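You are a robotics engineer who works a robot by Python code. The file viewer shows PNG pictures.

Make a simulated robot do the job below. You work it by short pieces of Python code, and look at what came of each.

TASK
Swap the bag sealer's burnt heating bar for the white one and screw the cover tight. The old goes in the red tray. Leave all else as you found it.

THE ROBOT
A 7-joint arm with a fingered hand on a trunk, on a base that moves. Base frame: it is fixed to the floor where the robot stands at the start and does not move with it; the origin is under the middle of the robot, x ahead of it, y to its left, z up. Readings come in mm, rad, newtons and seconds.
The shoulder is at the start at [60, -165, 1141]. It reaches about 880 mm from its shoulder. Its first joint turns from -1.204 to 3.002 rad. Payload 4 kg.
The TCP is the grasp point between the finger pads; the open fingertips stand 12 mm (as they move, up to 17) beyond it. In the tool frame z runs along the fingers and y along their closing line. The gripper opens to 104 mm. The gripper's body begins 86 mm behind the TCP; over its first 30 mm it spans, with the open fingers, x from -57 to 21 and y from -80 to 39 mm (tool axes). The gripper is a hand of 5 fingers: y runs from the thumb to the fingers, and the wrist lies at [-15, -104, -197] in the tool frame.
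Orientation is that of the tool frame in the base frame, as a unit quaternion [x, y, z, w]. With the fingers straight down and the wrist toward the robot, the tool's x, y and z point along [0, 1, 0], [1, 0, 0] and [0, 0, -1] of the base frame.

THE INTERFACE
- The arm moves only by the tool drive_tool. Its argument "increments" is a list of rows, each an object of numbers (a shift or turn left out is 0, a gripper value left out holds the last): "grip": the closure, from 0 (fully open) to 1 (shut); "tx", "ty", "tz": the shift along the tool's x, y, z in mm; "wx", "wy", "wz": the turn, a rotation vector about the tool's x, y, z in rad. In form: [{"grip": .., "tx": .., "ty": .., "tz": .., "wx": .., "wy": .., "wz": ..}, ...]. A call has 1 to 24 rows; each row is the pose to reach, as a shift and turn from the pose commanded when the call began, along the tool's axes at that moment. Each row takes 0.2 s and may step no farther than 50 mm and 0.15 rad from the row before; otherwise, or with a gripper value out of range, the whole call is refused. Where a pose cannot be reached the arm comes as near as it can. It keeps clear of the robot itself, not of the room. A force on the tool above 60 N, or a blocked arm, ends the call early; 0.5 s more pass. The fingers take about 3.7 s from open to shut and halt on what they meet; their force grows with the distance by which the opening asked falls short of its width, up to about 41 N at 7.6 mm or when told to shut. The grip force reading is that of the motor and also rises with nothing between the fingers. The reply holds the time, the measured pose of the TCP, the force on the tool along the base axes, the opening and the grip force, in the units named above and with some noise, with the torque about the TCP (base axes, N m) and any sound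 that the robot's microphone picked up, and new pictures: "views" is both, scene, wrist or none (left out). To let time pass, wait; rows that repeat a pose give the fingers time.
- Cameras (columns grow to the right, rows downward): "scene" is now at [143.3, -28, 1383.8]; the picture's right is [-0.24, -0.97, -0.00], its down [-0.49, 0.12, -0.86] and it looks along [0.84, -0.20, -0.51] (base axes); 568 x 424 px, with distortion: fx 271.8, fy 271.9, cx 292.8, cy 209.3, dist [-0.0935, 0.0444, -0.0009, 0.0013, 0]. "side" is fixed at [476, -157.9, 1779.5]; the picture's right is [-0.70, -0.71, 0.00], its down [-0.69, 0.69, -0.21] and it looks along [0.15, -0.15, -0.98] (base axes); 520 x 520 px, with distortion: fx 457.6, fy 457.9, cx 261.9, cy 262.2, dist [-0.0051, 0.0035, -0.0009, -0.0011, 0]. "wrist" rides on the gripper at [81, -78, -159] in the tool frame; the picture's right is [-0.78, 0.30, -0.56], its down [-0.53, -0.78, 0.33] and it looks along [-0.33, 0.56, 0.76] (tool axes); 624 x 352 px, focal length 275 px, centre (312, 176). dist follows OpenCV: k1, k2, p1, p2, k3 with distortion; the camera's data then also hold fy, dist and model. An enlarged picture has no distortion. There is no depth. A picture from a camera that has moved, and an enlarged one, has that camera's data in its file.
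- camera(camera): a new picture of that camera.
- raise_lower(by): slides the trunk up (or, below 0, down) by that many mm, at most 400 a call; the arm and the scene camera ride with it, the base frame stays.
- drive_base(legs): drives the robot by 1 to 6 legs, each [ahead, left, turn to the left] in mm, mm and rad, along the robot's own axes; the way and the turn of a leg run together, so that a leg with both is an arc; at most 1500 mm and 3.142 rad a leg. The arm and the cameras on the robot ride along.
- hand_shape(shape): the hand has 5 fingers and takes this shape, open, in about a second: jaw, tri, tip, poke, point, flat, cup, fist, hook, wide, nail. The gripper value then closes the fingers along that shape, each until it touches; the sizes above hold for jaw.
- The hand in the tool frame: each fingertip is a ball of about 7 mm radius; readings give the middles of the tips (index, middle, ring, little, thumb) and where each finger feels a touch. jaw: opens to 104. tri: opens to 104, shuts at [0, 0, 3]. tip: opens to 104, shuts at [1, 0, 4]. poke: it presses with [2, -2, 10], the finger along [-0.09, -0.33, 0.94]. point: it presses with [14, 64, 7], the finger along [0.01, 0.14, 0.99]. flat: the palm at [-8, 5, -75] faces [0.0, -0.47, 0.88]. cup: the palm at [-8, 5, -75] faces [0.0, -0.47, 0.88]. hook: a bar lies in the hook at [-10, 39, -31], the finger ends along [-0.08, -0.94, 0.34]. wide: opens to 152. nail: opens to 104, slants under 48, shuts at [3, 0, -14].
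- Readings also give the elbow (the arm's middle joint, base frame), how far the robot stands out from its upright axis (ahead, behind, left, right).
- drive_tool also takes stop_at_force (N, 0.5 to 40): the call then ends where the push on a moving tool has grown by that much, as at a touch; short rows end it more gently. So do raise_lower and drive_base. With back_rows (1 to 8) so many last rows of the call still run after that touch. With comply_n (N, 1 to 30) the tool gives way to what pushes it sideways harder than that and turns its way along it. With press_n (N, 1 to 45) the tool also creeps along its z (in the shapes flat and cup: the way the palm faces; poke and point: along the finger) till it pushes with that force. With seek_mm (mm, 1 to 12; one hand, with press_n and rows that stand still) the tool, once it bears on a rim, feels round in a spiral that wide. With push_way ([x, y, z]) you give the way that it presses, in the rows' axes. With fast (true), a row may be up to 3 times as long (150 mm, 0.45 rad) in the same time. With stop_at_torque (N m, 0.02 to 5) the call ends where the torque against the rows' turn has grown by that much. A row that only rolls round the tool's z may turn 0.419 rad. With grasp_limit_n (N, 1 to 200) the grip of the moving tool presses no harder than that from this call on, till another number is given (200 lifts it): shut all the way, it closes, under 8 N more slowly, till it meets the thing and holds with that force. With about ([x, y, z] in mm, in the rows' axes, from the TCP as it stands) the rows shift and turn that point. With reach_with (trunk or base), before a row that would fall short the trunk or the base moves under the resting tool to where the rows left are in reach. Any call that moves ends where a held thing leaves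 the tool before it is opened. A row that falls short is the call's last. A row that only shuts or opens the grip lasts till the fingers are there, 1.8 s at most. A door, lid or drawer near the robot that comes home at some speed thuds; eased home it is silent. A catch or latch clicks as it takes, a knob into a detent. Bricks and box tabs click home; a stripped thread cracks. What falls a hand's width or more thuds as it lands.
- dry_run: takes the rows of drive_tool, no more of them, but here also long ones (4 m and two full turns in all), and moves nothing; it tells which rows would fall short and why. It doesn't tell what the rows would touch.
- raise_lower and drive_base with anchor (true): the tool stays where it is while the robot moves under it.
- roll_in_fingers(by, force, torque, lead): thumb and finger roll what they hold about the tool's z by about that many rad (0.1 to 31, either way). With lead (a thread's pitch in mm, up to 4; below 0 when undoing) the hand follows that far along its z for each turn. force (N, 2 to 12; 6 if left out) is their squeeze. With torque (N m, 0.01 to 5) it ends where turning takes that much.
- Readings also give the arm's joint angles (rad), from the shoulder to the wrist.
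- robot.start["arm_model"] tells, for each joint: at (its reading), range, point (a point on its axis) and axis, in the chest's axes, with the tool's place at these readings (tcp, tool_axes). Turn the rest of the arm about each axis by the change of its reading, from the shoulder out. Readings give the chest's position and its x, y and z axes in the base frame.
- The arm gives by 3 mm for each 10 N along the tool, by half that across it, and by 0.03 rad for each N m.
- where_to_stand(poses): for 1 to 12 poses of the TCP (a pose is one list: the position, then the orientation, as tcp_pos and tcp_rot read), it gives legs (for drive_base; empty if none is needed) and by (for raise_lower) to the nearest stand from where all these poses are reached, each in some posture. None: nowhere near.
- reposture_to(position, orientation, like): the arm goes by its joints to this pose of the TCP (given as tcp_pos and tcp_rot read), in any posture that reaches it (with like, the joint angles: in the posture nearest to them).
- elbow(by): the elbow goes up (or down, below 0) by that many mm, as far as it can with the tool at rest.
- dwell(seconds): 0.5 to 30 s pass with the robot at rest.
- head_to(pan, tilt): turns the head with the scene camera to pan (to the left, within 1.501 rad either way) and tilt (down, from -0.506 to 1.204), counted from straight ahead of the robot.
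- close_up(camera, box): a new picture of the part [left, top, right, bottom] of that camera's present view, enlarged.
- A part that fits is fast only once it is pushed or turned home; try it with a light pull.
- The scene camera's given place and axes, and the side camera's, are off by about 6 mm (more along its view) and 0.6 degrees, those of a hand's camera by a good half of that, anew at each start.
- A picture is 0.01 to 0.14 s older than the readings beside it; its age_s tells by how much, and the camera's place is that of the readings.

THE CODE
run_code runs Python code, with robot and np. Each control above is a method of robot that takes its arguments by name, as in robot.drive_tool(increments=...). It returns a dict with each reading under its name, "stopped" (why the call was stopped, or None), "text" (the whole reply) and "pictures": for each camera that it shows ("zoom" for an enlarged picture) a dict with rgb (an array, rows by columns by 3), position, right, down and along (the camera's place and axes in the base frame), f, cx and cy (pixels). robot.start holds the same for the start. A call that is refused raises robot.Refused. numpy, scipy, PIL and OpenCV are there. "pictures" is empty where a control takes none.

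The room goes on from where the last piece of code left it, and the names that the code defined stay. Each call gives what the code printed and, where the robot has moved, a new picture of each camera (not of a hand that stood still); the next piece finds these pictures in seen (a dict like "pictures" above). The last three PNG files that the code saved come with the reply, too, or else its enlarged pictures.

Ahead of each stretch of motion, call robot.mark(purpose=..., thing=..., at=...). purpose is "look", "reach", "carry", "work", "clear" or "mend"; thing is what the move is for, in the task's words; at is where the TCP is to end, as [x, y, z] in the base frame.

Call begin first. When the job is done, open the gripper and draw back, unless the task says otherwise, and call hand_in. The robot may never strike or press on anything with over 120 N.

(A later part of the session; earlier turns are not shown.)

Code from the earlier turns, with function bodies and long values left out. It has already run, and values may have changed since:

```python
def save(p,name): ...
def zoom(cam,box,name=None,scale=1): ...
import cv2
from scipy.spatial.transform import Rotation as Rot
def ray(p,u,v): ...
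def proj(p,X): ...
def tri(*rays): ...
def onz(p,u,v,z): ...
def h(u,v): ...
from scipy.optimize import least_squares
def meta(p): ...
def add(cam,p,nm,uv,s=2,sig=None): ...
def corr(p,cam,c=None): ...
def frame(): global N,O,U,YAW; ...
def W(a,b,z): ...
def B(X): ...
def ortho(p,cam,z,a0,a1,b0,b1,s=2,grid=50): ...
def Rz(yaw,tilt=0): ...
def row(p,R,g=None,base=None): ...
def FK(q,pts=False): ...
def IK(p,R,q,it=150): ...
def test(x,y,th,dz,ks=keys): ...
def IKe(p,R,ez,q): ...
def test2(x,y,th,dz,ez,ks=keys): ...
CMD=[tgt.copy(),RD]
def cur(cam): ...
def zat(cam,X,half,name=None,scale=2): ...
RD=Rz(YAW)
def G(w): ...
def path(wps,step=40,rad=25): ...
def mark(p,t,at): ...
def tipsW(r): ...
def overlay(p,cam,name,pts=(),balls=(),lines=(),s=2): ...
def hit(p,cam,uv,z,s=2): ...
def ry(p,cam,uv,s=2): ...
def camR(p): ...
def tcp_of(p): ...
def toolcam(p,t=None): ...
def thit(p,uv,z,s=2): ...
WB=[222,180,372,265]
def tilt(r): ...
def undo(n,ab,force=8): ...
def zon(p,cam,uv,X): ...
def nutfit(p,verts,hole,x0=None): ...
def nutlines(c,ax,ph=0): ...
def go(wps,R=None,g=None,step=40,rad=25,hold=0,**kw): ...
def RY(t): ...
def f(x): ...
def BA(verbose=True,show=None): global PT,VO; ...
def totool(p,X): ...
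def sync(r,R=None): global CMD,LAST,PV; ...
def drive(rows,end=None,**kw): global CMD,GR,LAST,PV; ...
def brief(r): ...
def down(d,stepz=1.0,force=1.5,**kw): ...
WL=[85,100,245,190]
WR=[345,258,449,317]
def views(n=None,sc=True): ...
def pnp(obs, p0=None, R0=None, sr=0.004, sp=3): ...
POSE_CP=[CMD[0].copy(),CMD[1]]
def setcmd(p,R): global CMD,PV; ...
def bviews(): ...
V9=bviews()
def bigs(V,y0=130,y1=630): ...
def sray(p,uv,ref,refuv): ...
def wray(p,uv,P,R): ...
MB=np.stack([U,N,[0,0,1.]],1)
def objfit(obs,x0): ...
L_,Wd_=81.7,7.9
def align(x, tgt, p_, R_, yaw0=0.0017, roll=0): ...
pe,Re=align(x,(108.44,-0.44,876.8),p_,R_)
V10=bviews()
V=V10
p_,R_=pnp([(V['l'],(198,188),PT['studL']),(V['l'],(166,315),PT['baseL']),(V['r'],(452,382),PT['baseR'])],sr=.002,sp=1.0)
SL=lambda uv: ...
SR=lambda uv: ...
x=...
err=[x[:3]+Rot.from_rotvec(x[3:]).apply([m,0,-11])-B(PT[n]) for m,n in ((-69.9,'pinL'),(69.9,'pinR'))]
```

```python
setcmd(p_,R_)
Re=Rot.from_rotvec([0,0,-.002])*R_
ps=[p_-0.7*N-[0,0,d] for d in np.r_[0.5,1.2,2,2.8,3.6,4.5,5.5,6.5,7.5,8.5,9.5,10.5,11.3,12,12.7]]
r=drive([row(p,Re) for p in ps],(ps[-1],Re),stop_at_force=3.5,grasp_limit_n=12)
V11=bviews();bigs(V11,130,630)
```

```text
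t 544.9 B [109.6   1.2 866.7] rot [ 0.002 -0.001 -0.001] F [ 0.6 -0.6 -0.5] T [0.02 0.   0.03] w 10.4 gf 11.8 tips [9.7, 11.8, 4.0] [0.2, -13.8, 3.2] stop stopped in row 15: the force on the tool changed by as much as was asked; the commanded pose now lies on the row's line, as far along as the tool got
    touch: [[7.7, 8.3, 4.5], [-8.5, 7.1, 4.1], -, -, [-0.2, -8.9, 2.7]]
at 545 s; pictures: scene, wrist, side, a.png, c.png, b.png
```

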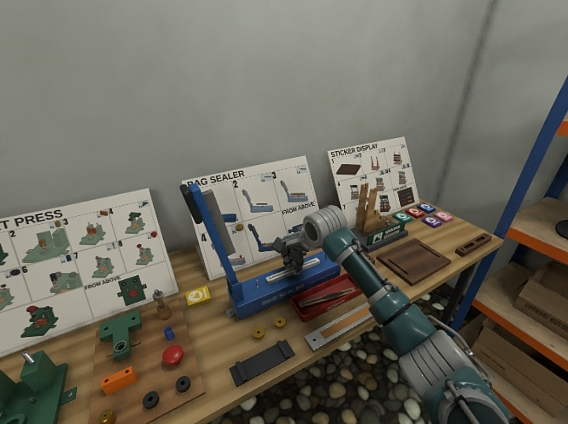

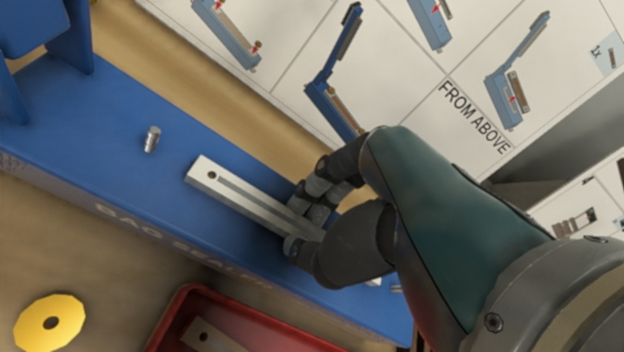

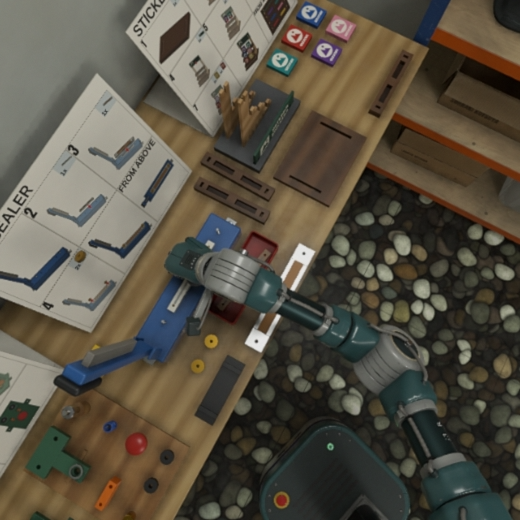

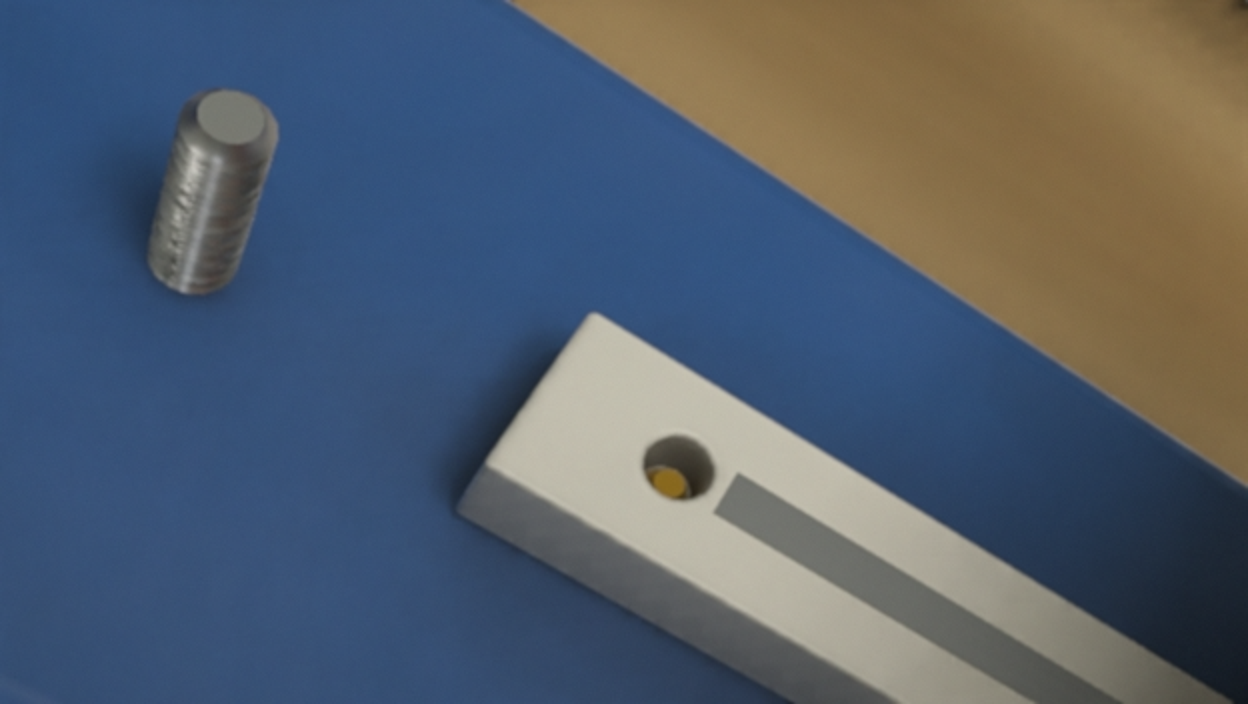

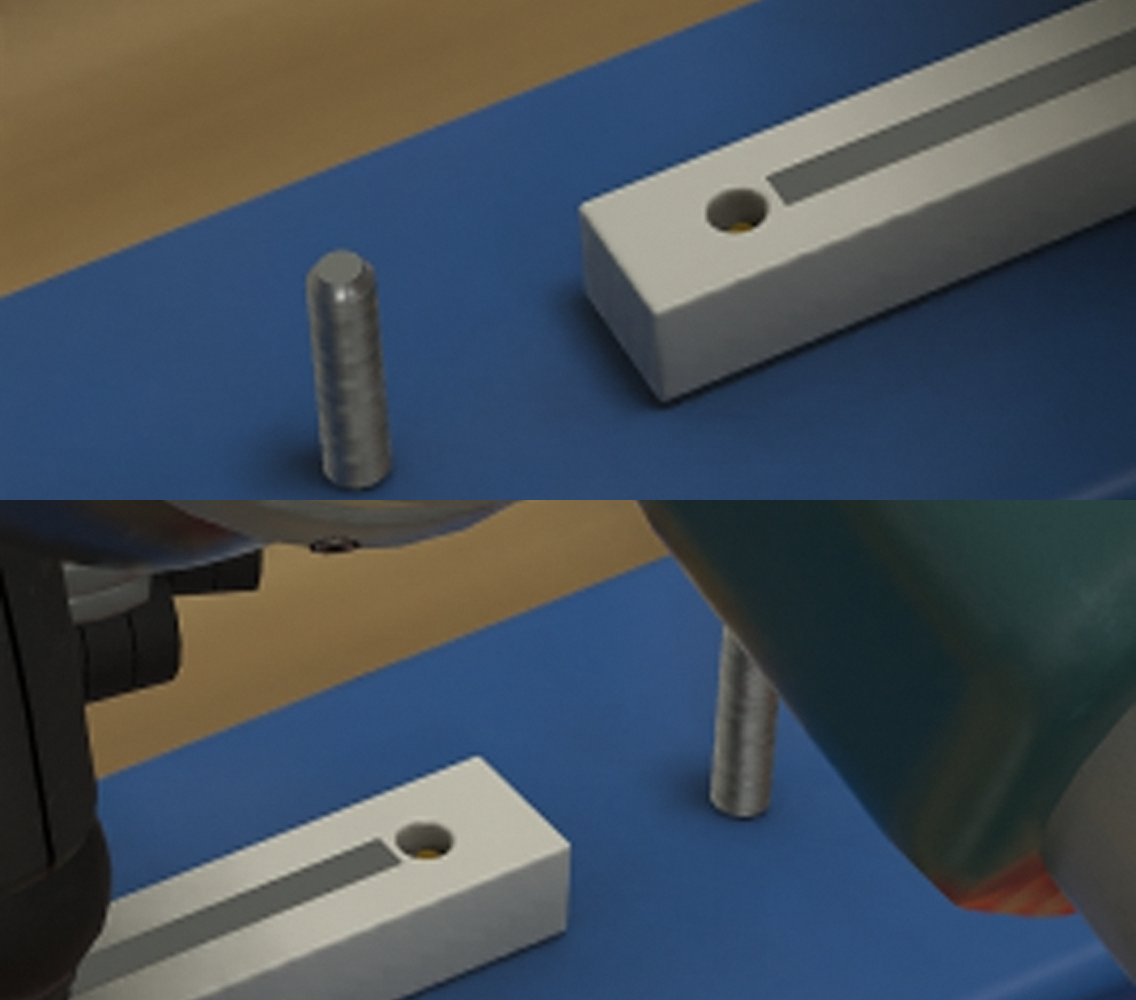

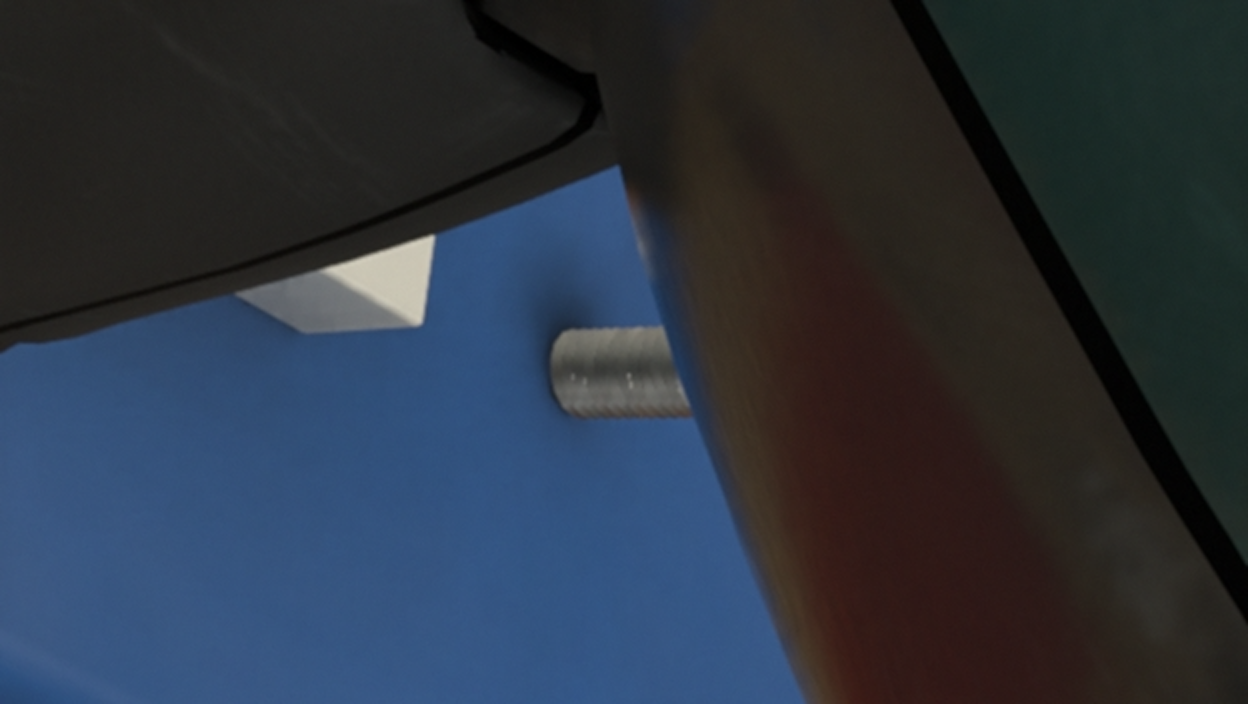

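```python
mark('clear','white heating bar',CMD[0]+[0,0,35])
r=drive([dict(grip=G(27))],tuple(CMD))
V12=bviews();bigs(V12,170,670)
zd7=zoom('side',[225,235,345,355],'b.png',2)
```

```text
t 546.5 B [110.    0.9 866.7] rot [ 0.     0.    -0.001] F [ 1.2 -0.6  1.9] T [-0.01  0.02  0.05] w 27.8 gf 4.8 tips [9.1, 19.4, 4.5] [0.4, -22.6, 3.0] stop None
    mean force: [-0.2, -0.02, 0.74]
    touch: [[13.3, 21.1, 12.4], [-13.0, 18.9, 12.5], -, -, [5.1, -27.4, 11.7]]
at 546 s; pictures: scene, wrist, side, a.png, c.png, b.png
```

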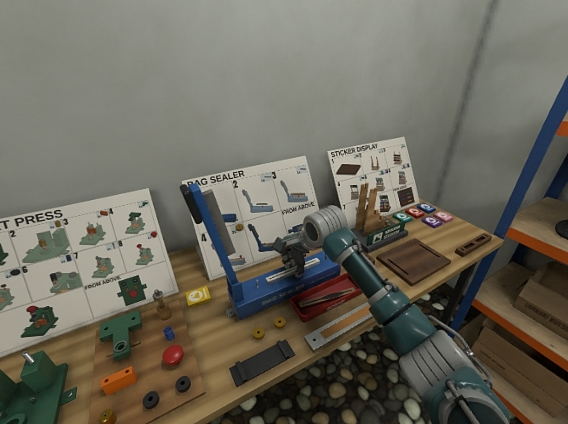

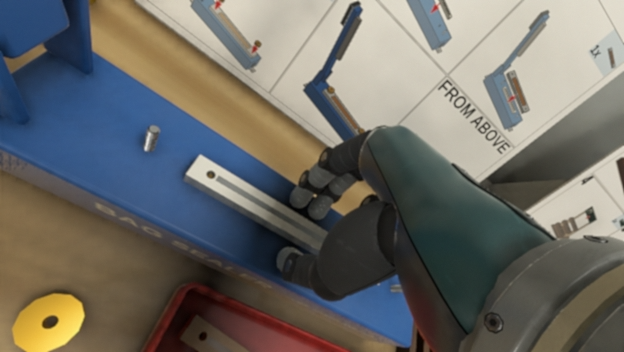

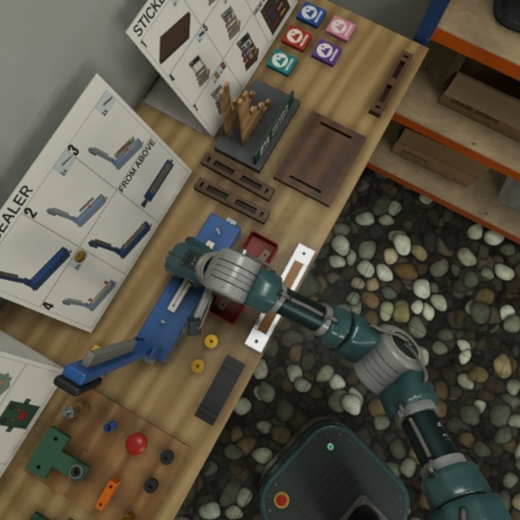

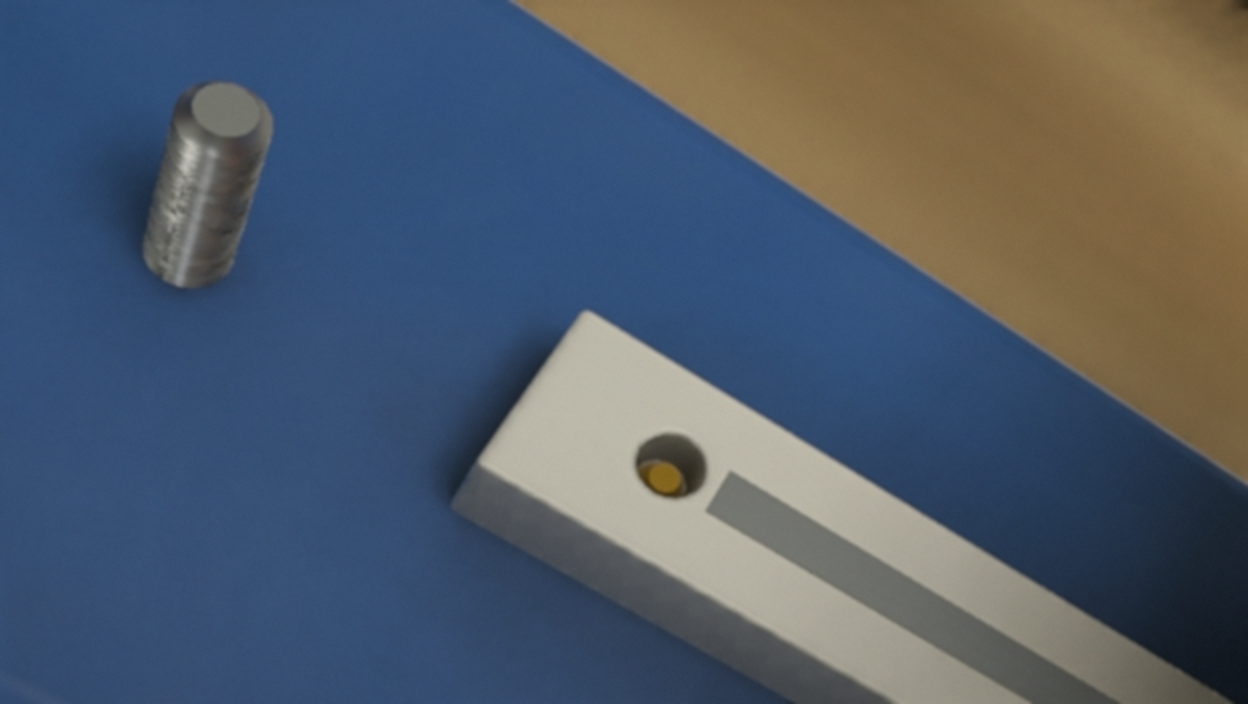

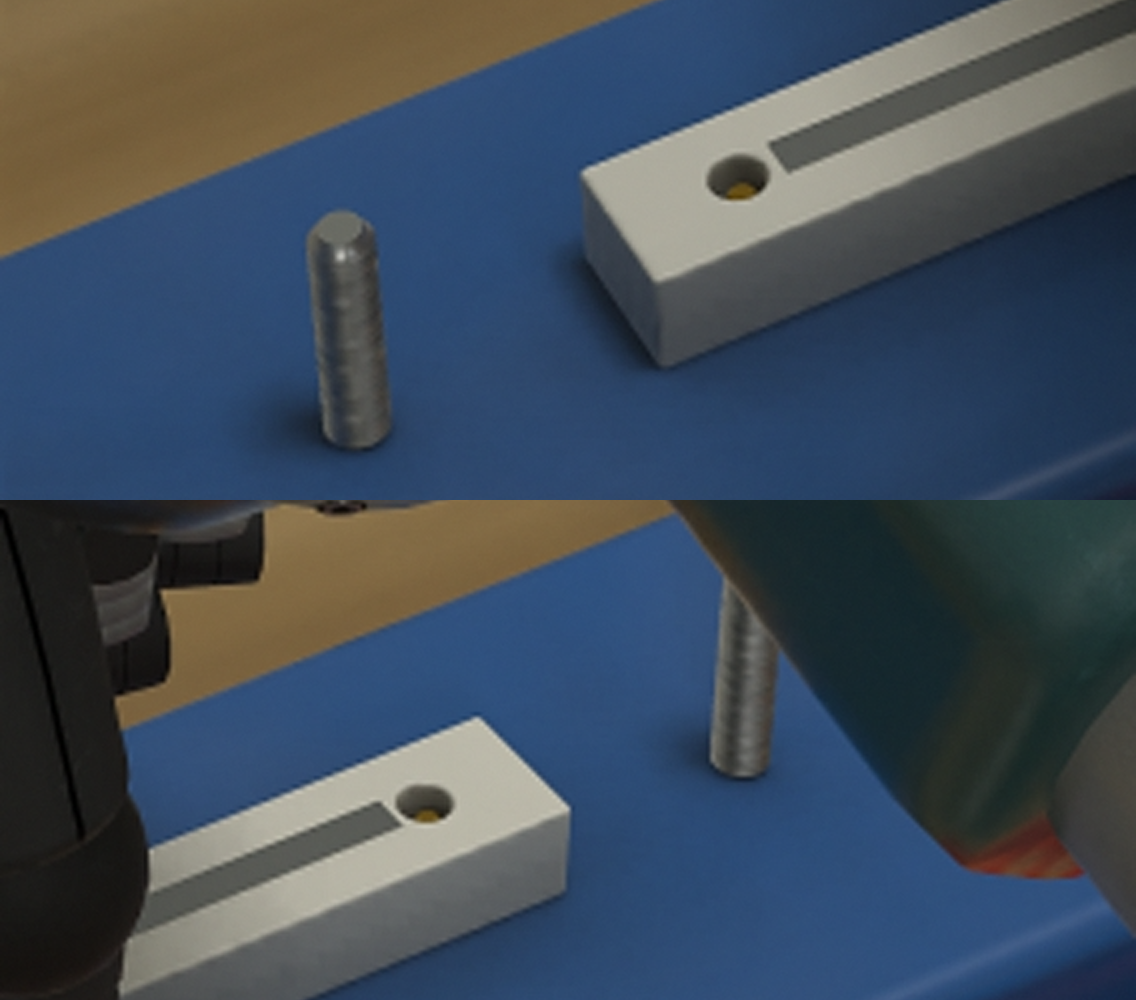

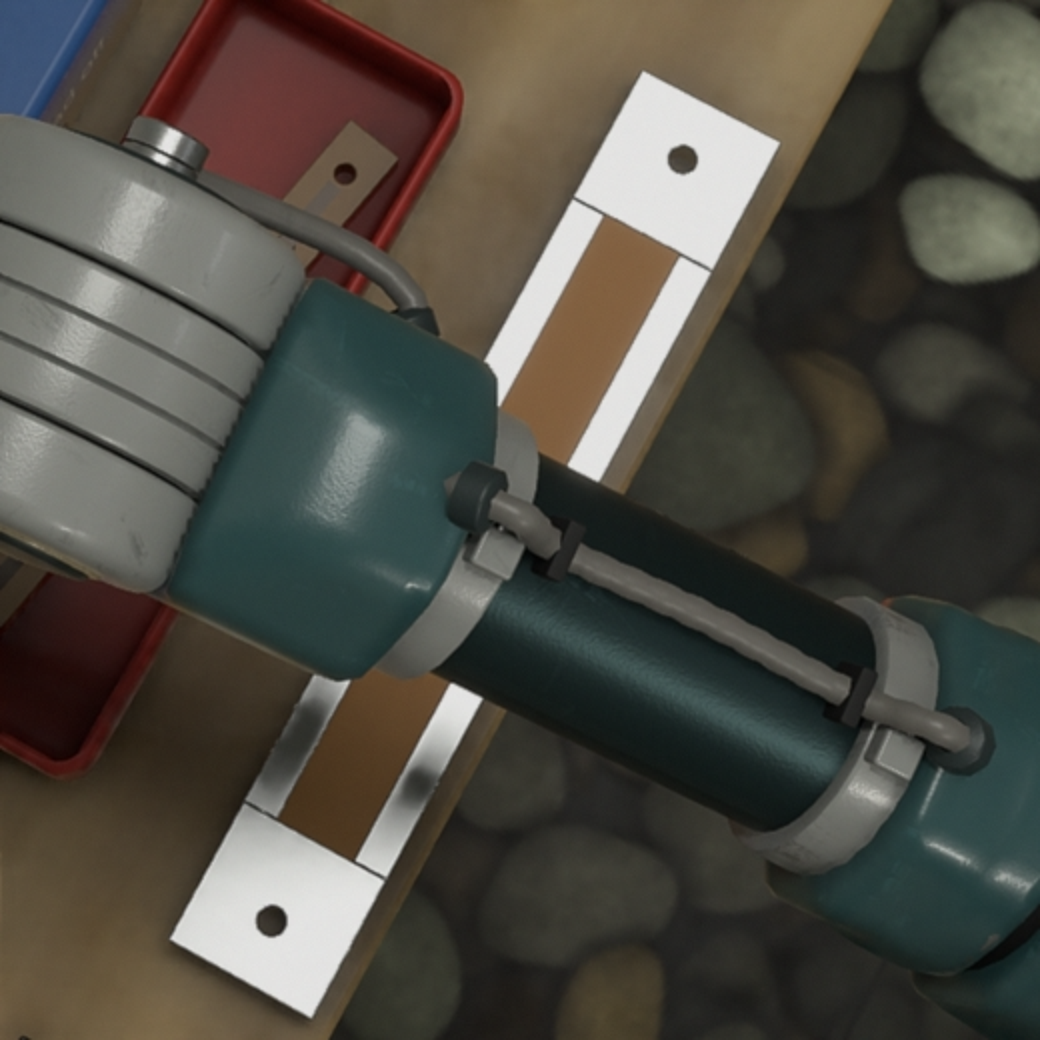

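```python
c1_,c2_=hit(zd7,'side',(271,921),813.2),hit(zd7,'side',(682,159),813.2);print(c1_,c2_,B(POSE_CP[0]),'tray front',hit(zd7,'side',(97,757),827.5),hit(zd7,'side',(457,127),827.5))
cc=(c1_+c2_)/2;ya=np.arctan2(c2_[1]-c1_[1],c2_[0]-c1_[0]);print(cc,ya)
mark('reach','cover',W(cc[0],cc[1],812.5))
b0=B(CMD[0])
ps,e=path([W(b0[0],b0[1],900),W(cc[0],cc[1]+.7,890),W(cc[0],cc[1]+.7,830)],step=28,rad=28)
r=drive([row(p,RY(-ya),G(27) if i<1 else G(48)) for i,p in enumerate(ps)],(ps[-1],RY(-ya)))
V13={'l':zoom('wrist',[85,110,245,200],'a.png',2),'r':zoom('wrist',WR,'b.png',2)}
zd8=zoom('side',[135,210,255,330],'c.png',2)
```

```text
[  58.505 -179.786  813.2  ] [ 274.31  -177.691  813.2  ] [ 165.347 -178.56   812.   ] tray front [  71.747 -124.53   827.5  ] [ 250.78  -125.359  827.5  ]
[ 166.408 -178.739  813.2  ] 0.00970618485719589
t 549.9 B [ 166.  -180.7  830.6] rot [ 0.    -0.003 -0.009] F [-0.4  0.6  0. ] T [-0.02 -0.    0.  ] w 47.2 gf 0.1 tips [8.3, 31.0, 4.7] [-0.4, -32.7, 3.1] stop None
at 550 s; pictures: scene, wrist, side, a.png, b.png, c.png
```

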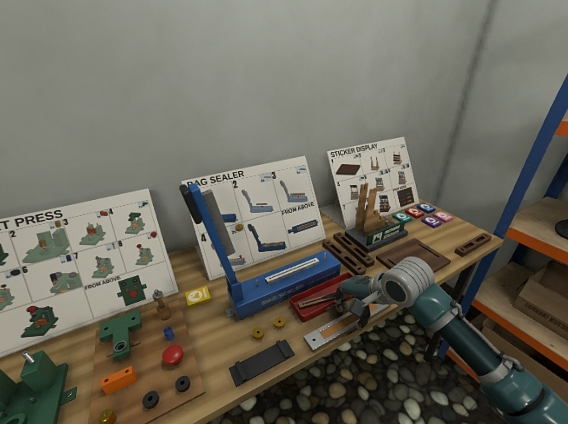

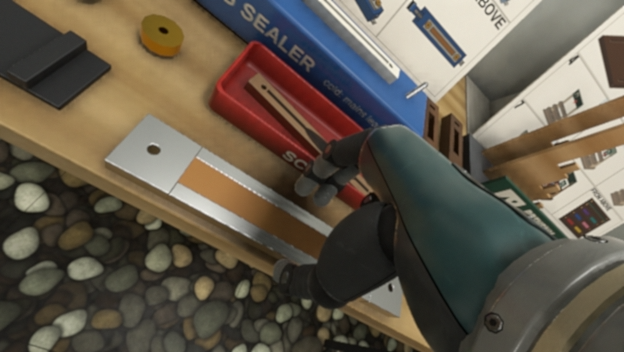

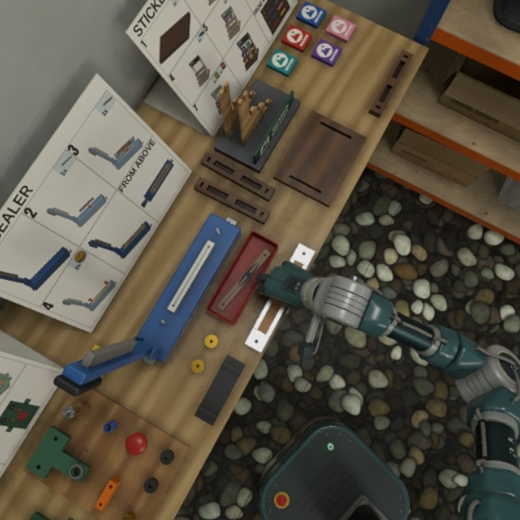

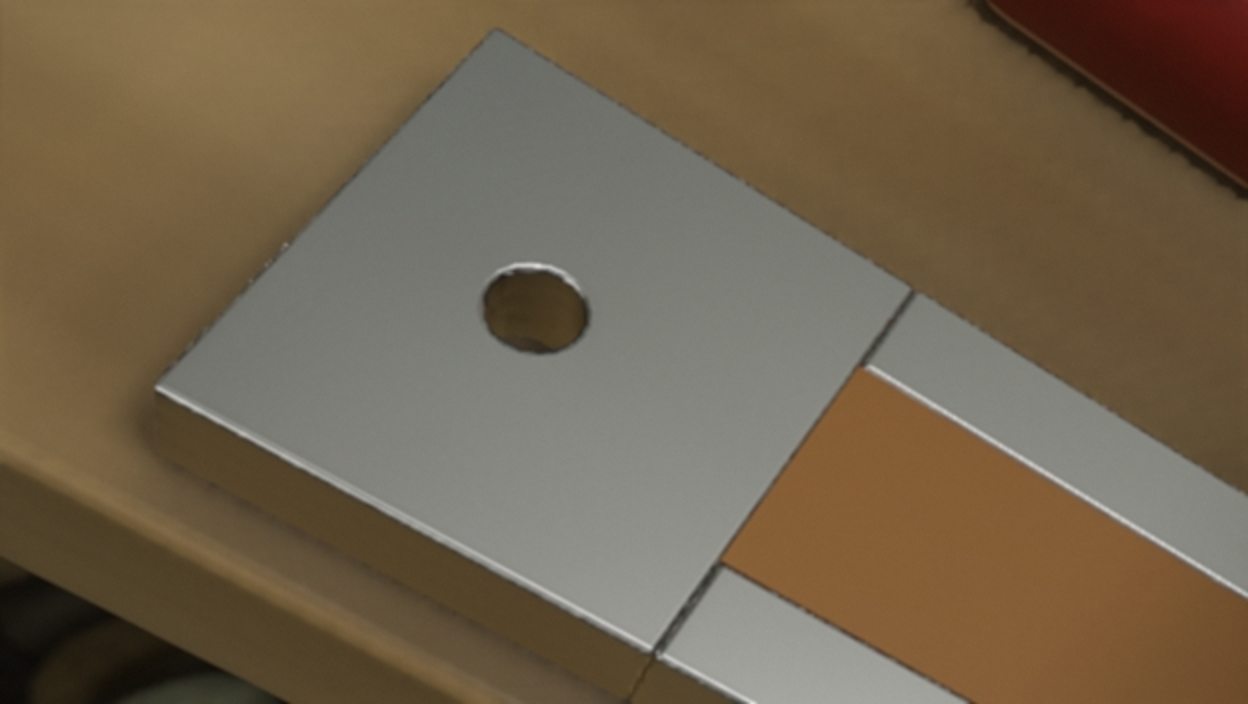

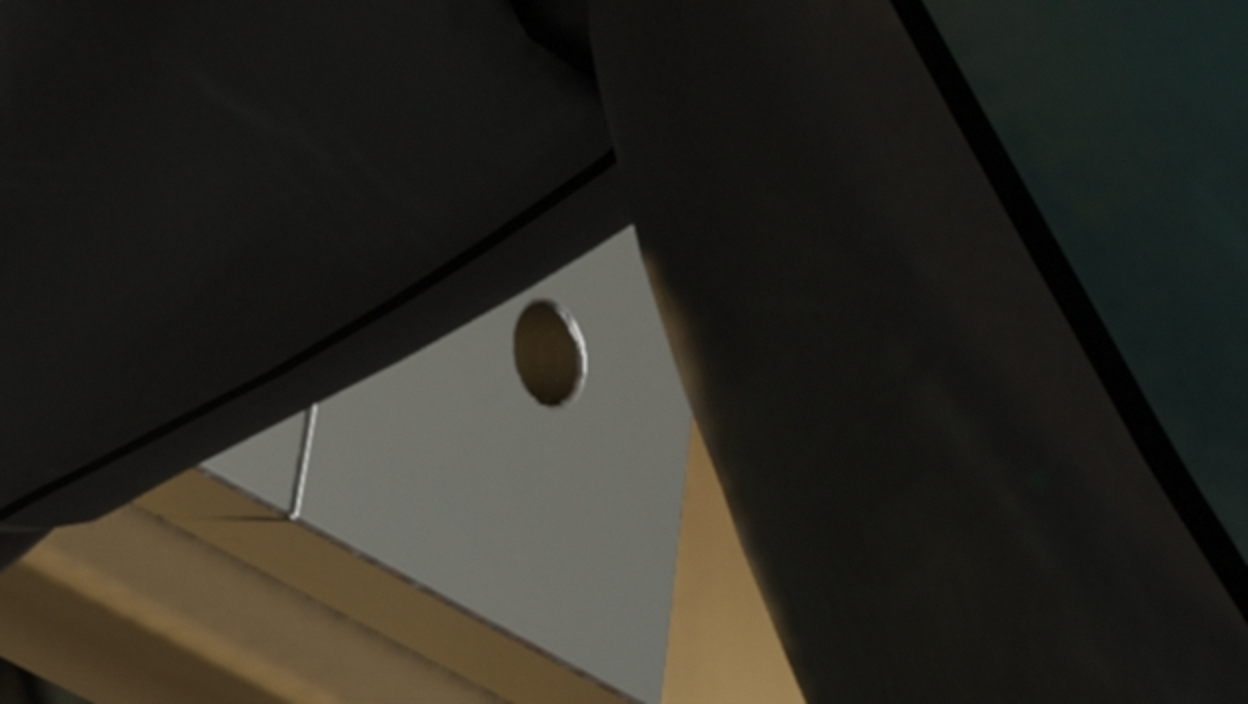

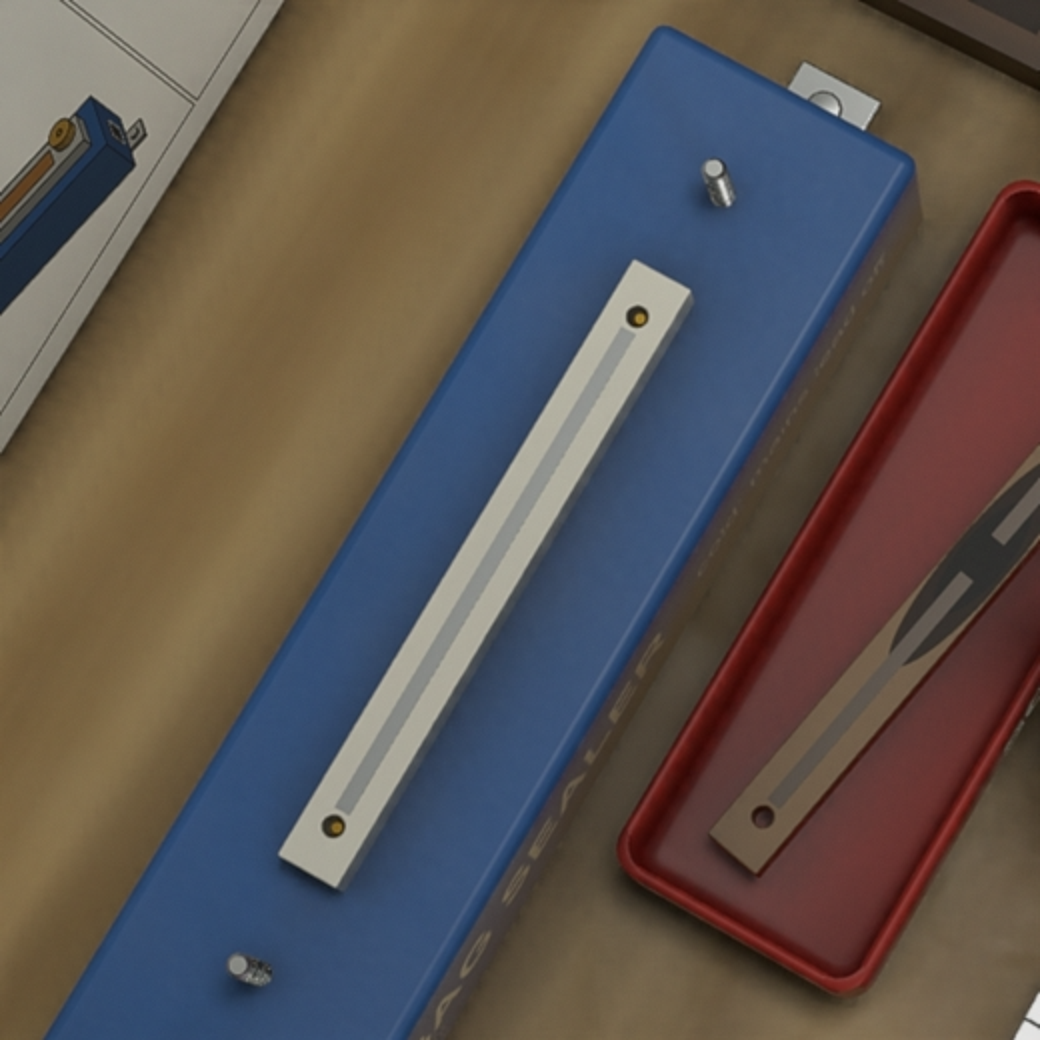

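```python
zt=16.9
hl,hr=thit(V13['l'],(536,308),zt),thit(V13['r'],(551,353),zt);cen=(hl+hr)/2;yaw=np.arctan2(hl[1]-hr[1],hl[0]-hr[0]);print(hl,hr,np.linalg.norm(hl-hr),cen,yaw)
pe=CMD[0]+CMD[1].apply(cen+[0.3,0.8,1.7]);Re=RY((RD.inv()*CMD[1]).as_rotvec()[2]+yaw);print(B(pe))
r=go([pe],Re,G(45),step=5,stop_at_force=3)
r=drive([dict(grip=1.0)],tuple(CMD),grasp_limit_n=14);print(r['fingertips'])
V14={'l':zoom('wrist',WL,'a.png',2),'m':zoom('wrist',WB,'b.png',2),'r':zoom('wrist',WR,'c.png',2)}
```

```text
[106.876   1.451  16.9  ] [-109.782    1.578   16.9  ] 216.6581791778789 [-1.453  1.515 16.9  ] -0.0005837594153667117
[ 167.386 -176.831  811.65 ]
t 551.6 B [ 167.6 -176.7  812.2] rot [ 0.    -0.003 -0.009] F [ 0.4 -0.5  0.3] T [ 0.03 -0.02 -0.01] w 45.1 gf 0.0 tips [9.7, 30.7, 4.1] [0.2, -30.2, 3.2] stop None
    touch: [-, [-10.0, 54.8, -15.1], -, -, -]
t 553.0 B [ 167.5 -176.6  811.7] rot [ 0.    -0.003 -0.009] F [0.  1.2 0.2] T [ 0.01 -0.02 -0.03] w 35.5 gf 14.0 tips [8.5, 23.8, 3.8] [0.1, -25.8, 3.3] stop None
    mean force: [0.06, 0.05, 0.03]
    touch: [[9.6, 18.8, 4.2], [-9.4, 18.8, 4.2], -, -, [0.2, -21.4, 2.5]]
[[8.5, 23.8, 3.8], [-8.7, 24.3, 4.6], [-24.3, -7.5, -59.8], [-35.2, -7.6, -66.7], [0.1, -25.8, 3.3]]
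at 553 s; pictures: scene, wrist, side, a.png, b.png, c.png
```

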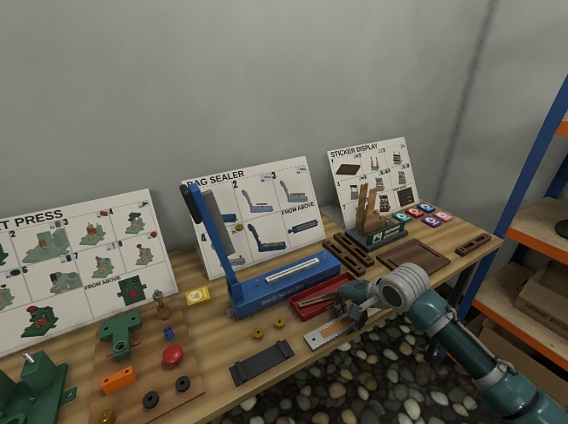

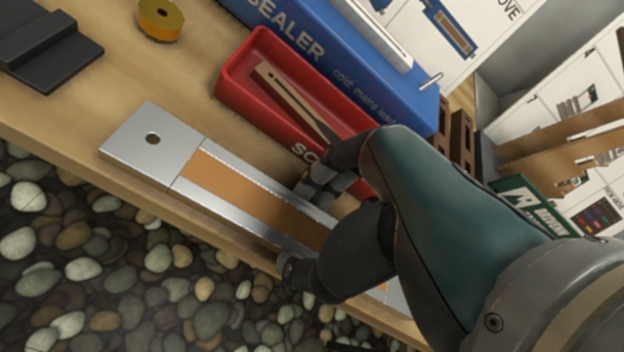

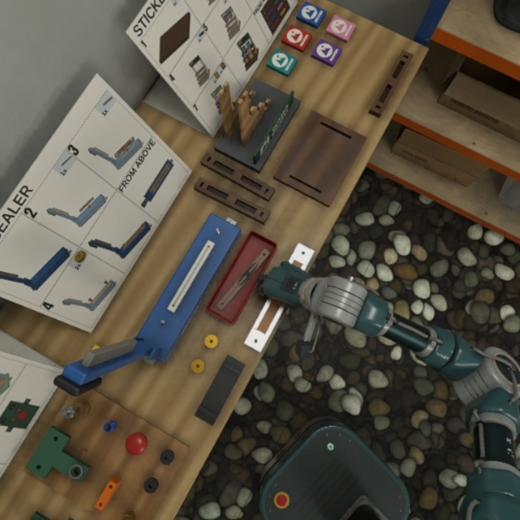

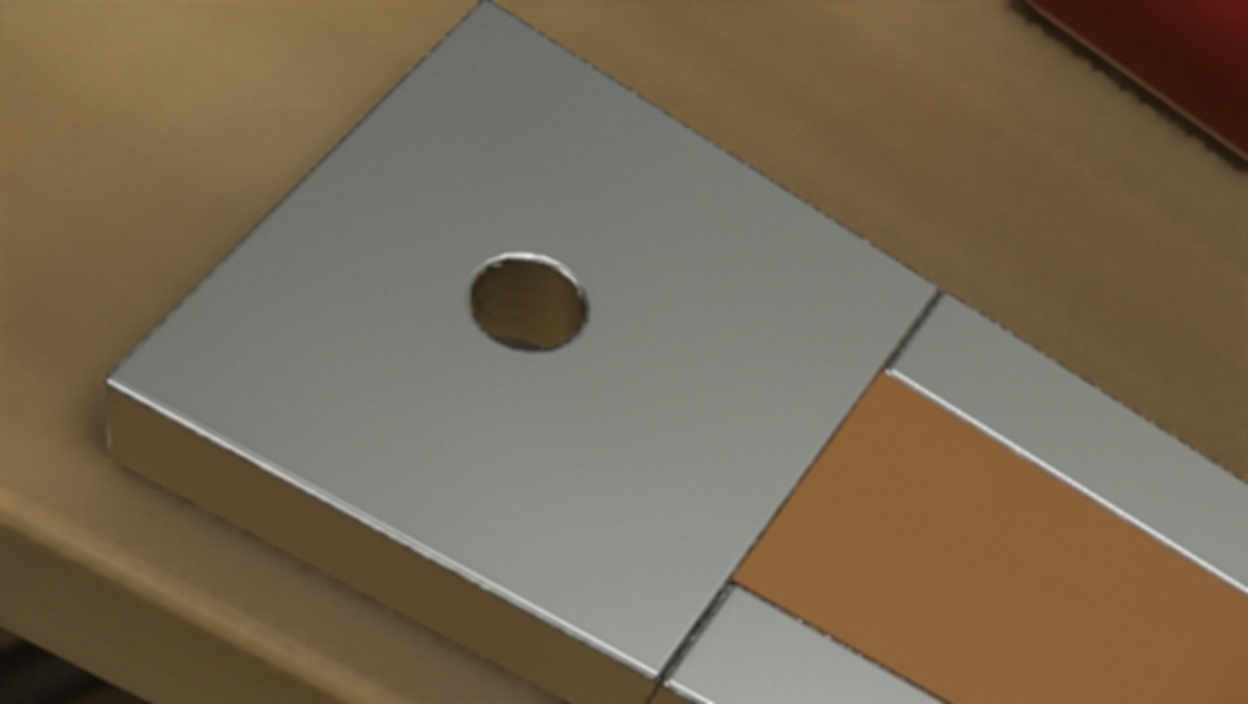

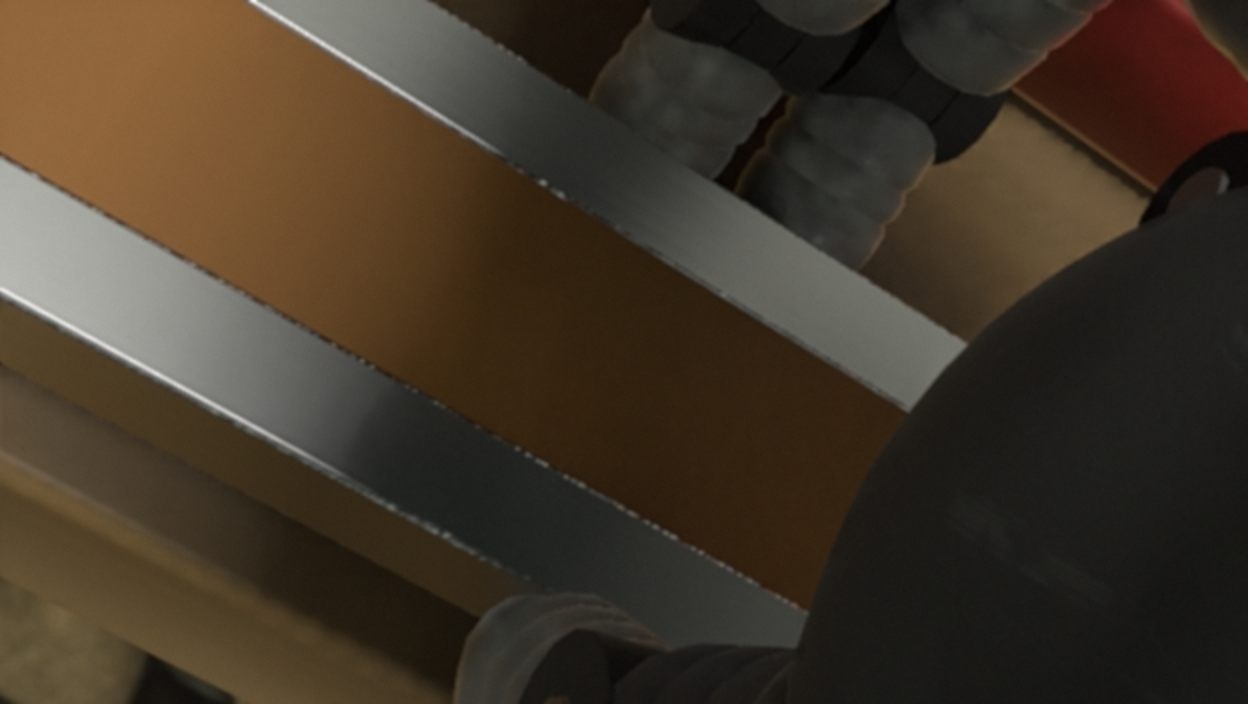

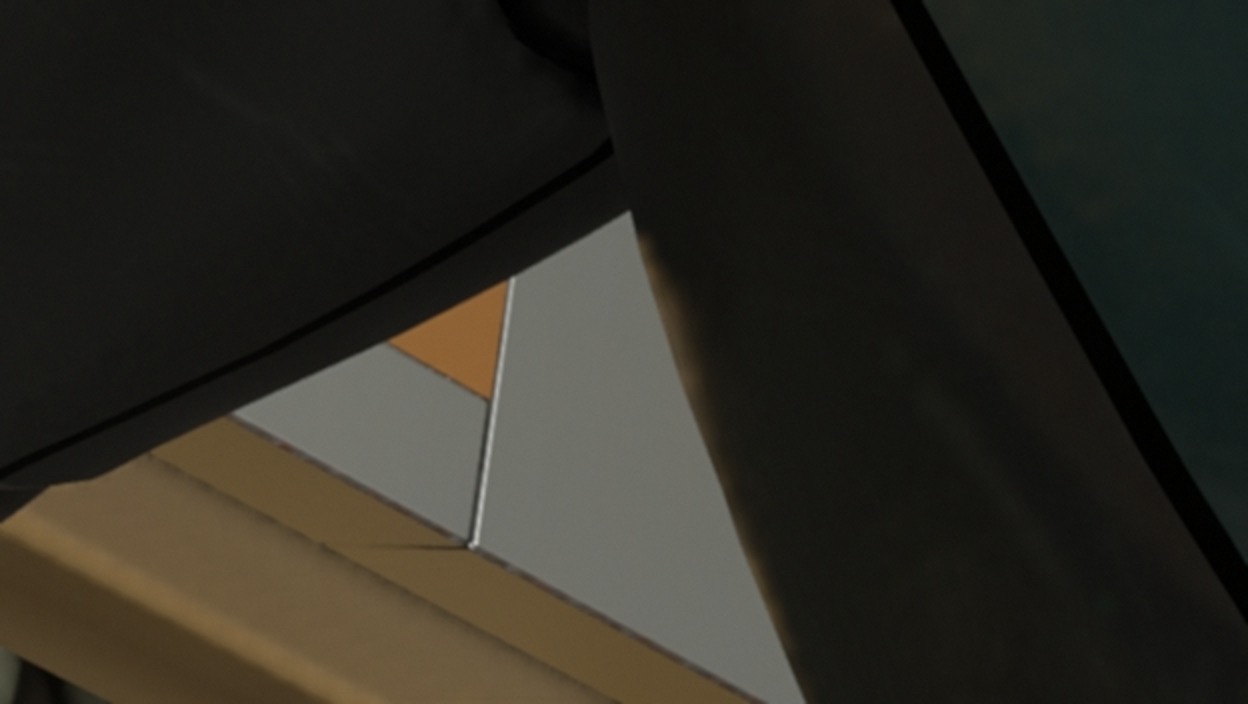

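```python
mark('carry','cover onto the studs',W(109.3,0.3,867.5))
b0=B(CMD[0])
r=go([W(b0[0],b0[1],885),W(125,-50,914),W(109.3,0.3,914),W(109.3,0.3,896.5)],RD,step=22,rad=30,grasp_limit_n=14)
def cviews():
    d={'l':zoom('wrist',WL,'a.png',2),'r':zoom('wrist',WR)}
    d['sl']=zat('scene',W(5,0,878),14);d['sr']=zat('scene',W(211,0,878),14)
    d['dl']=zat('side',W(0,0,885),20);d['dr']=zat('side',W(216,0,885),20)
    save(np.vstack([cv2.resize(d[k]['rgb'],None,fx=2,fy=2,interpolation=cv2.INTER_CUBIC)[100:700] for k in ('sl','sr')]),'b.png')
    save(np.hstack([cv2.resize(d[k]['rgb'],None,fx=2,fy=2,interpolation=cv2.INTER_CUBIC)[220:820,220:820] for k in ('dl','dr')]),'c.png')
    return d
V15=cviews()
```

```text
t 556.9 B [108.9   0.1 896.4] rot [-0.005 -0.004 -0.003] F [-0.3  0.1 -1.8] T [ 0.01  0.02 -0.02] w 33.5 gf 14.1 tips [8.9, 22.5, 4.1] [0.8, -25.9, 3.1] stop None
    touch: [[9.2, 18.7, 5.1], [-7.7, 18.2, 4.4], -, -, [0.7, -21.4, 3.0]]
at 557 s; pictures: scene, wrist, side, a.png, b.png, c.png
```

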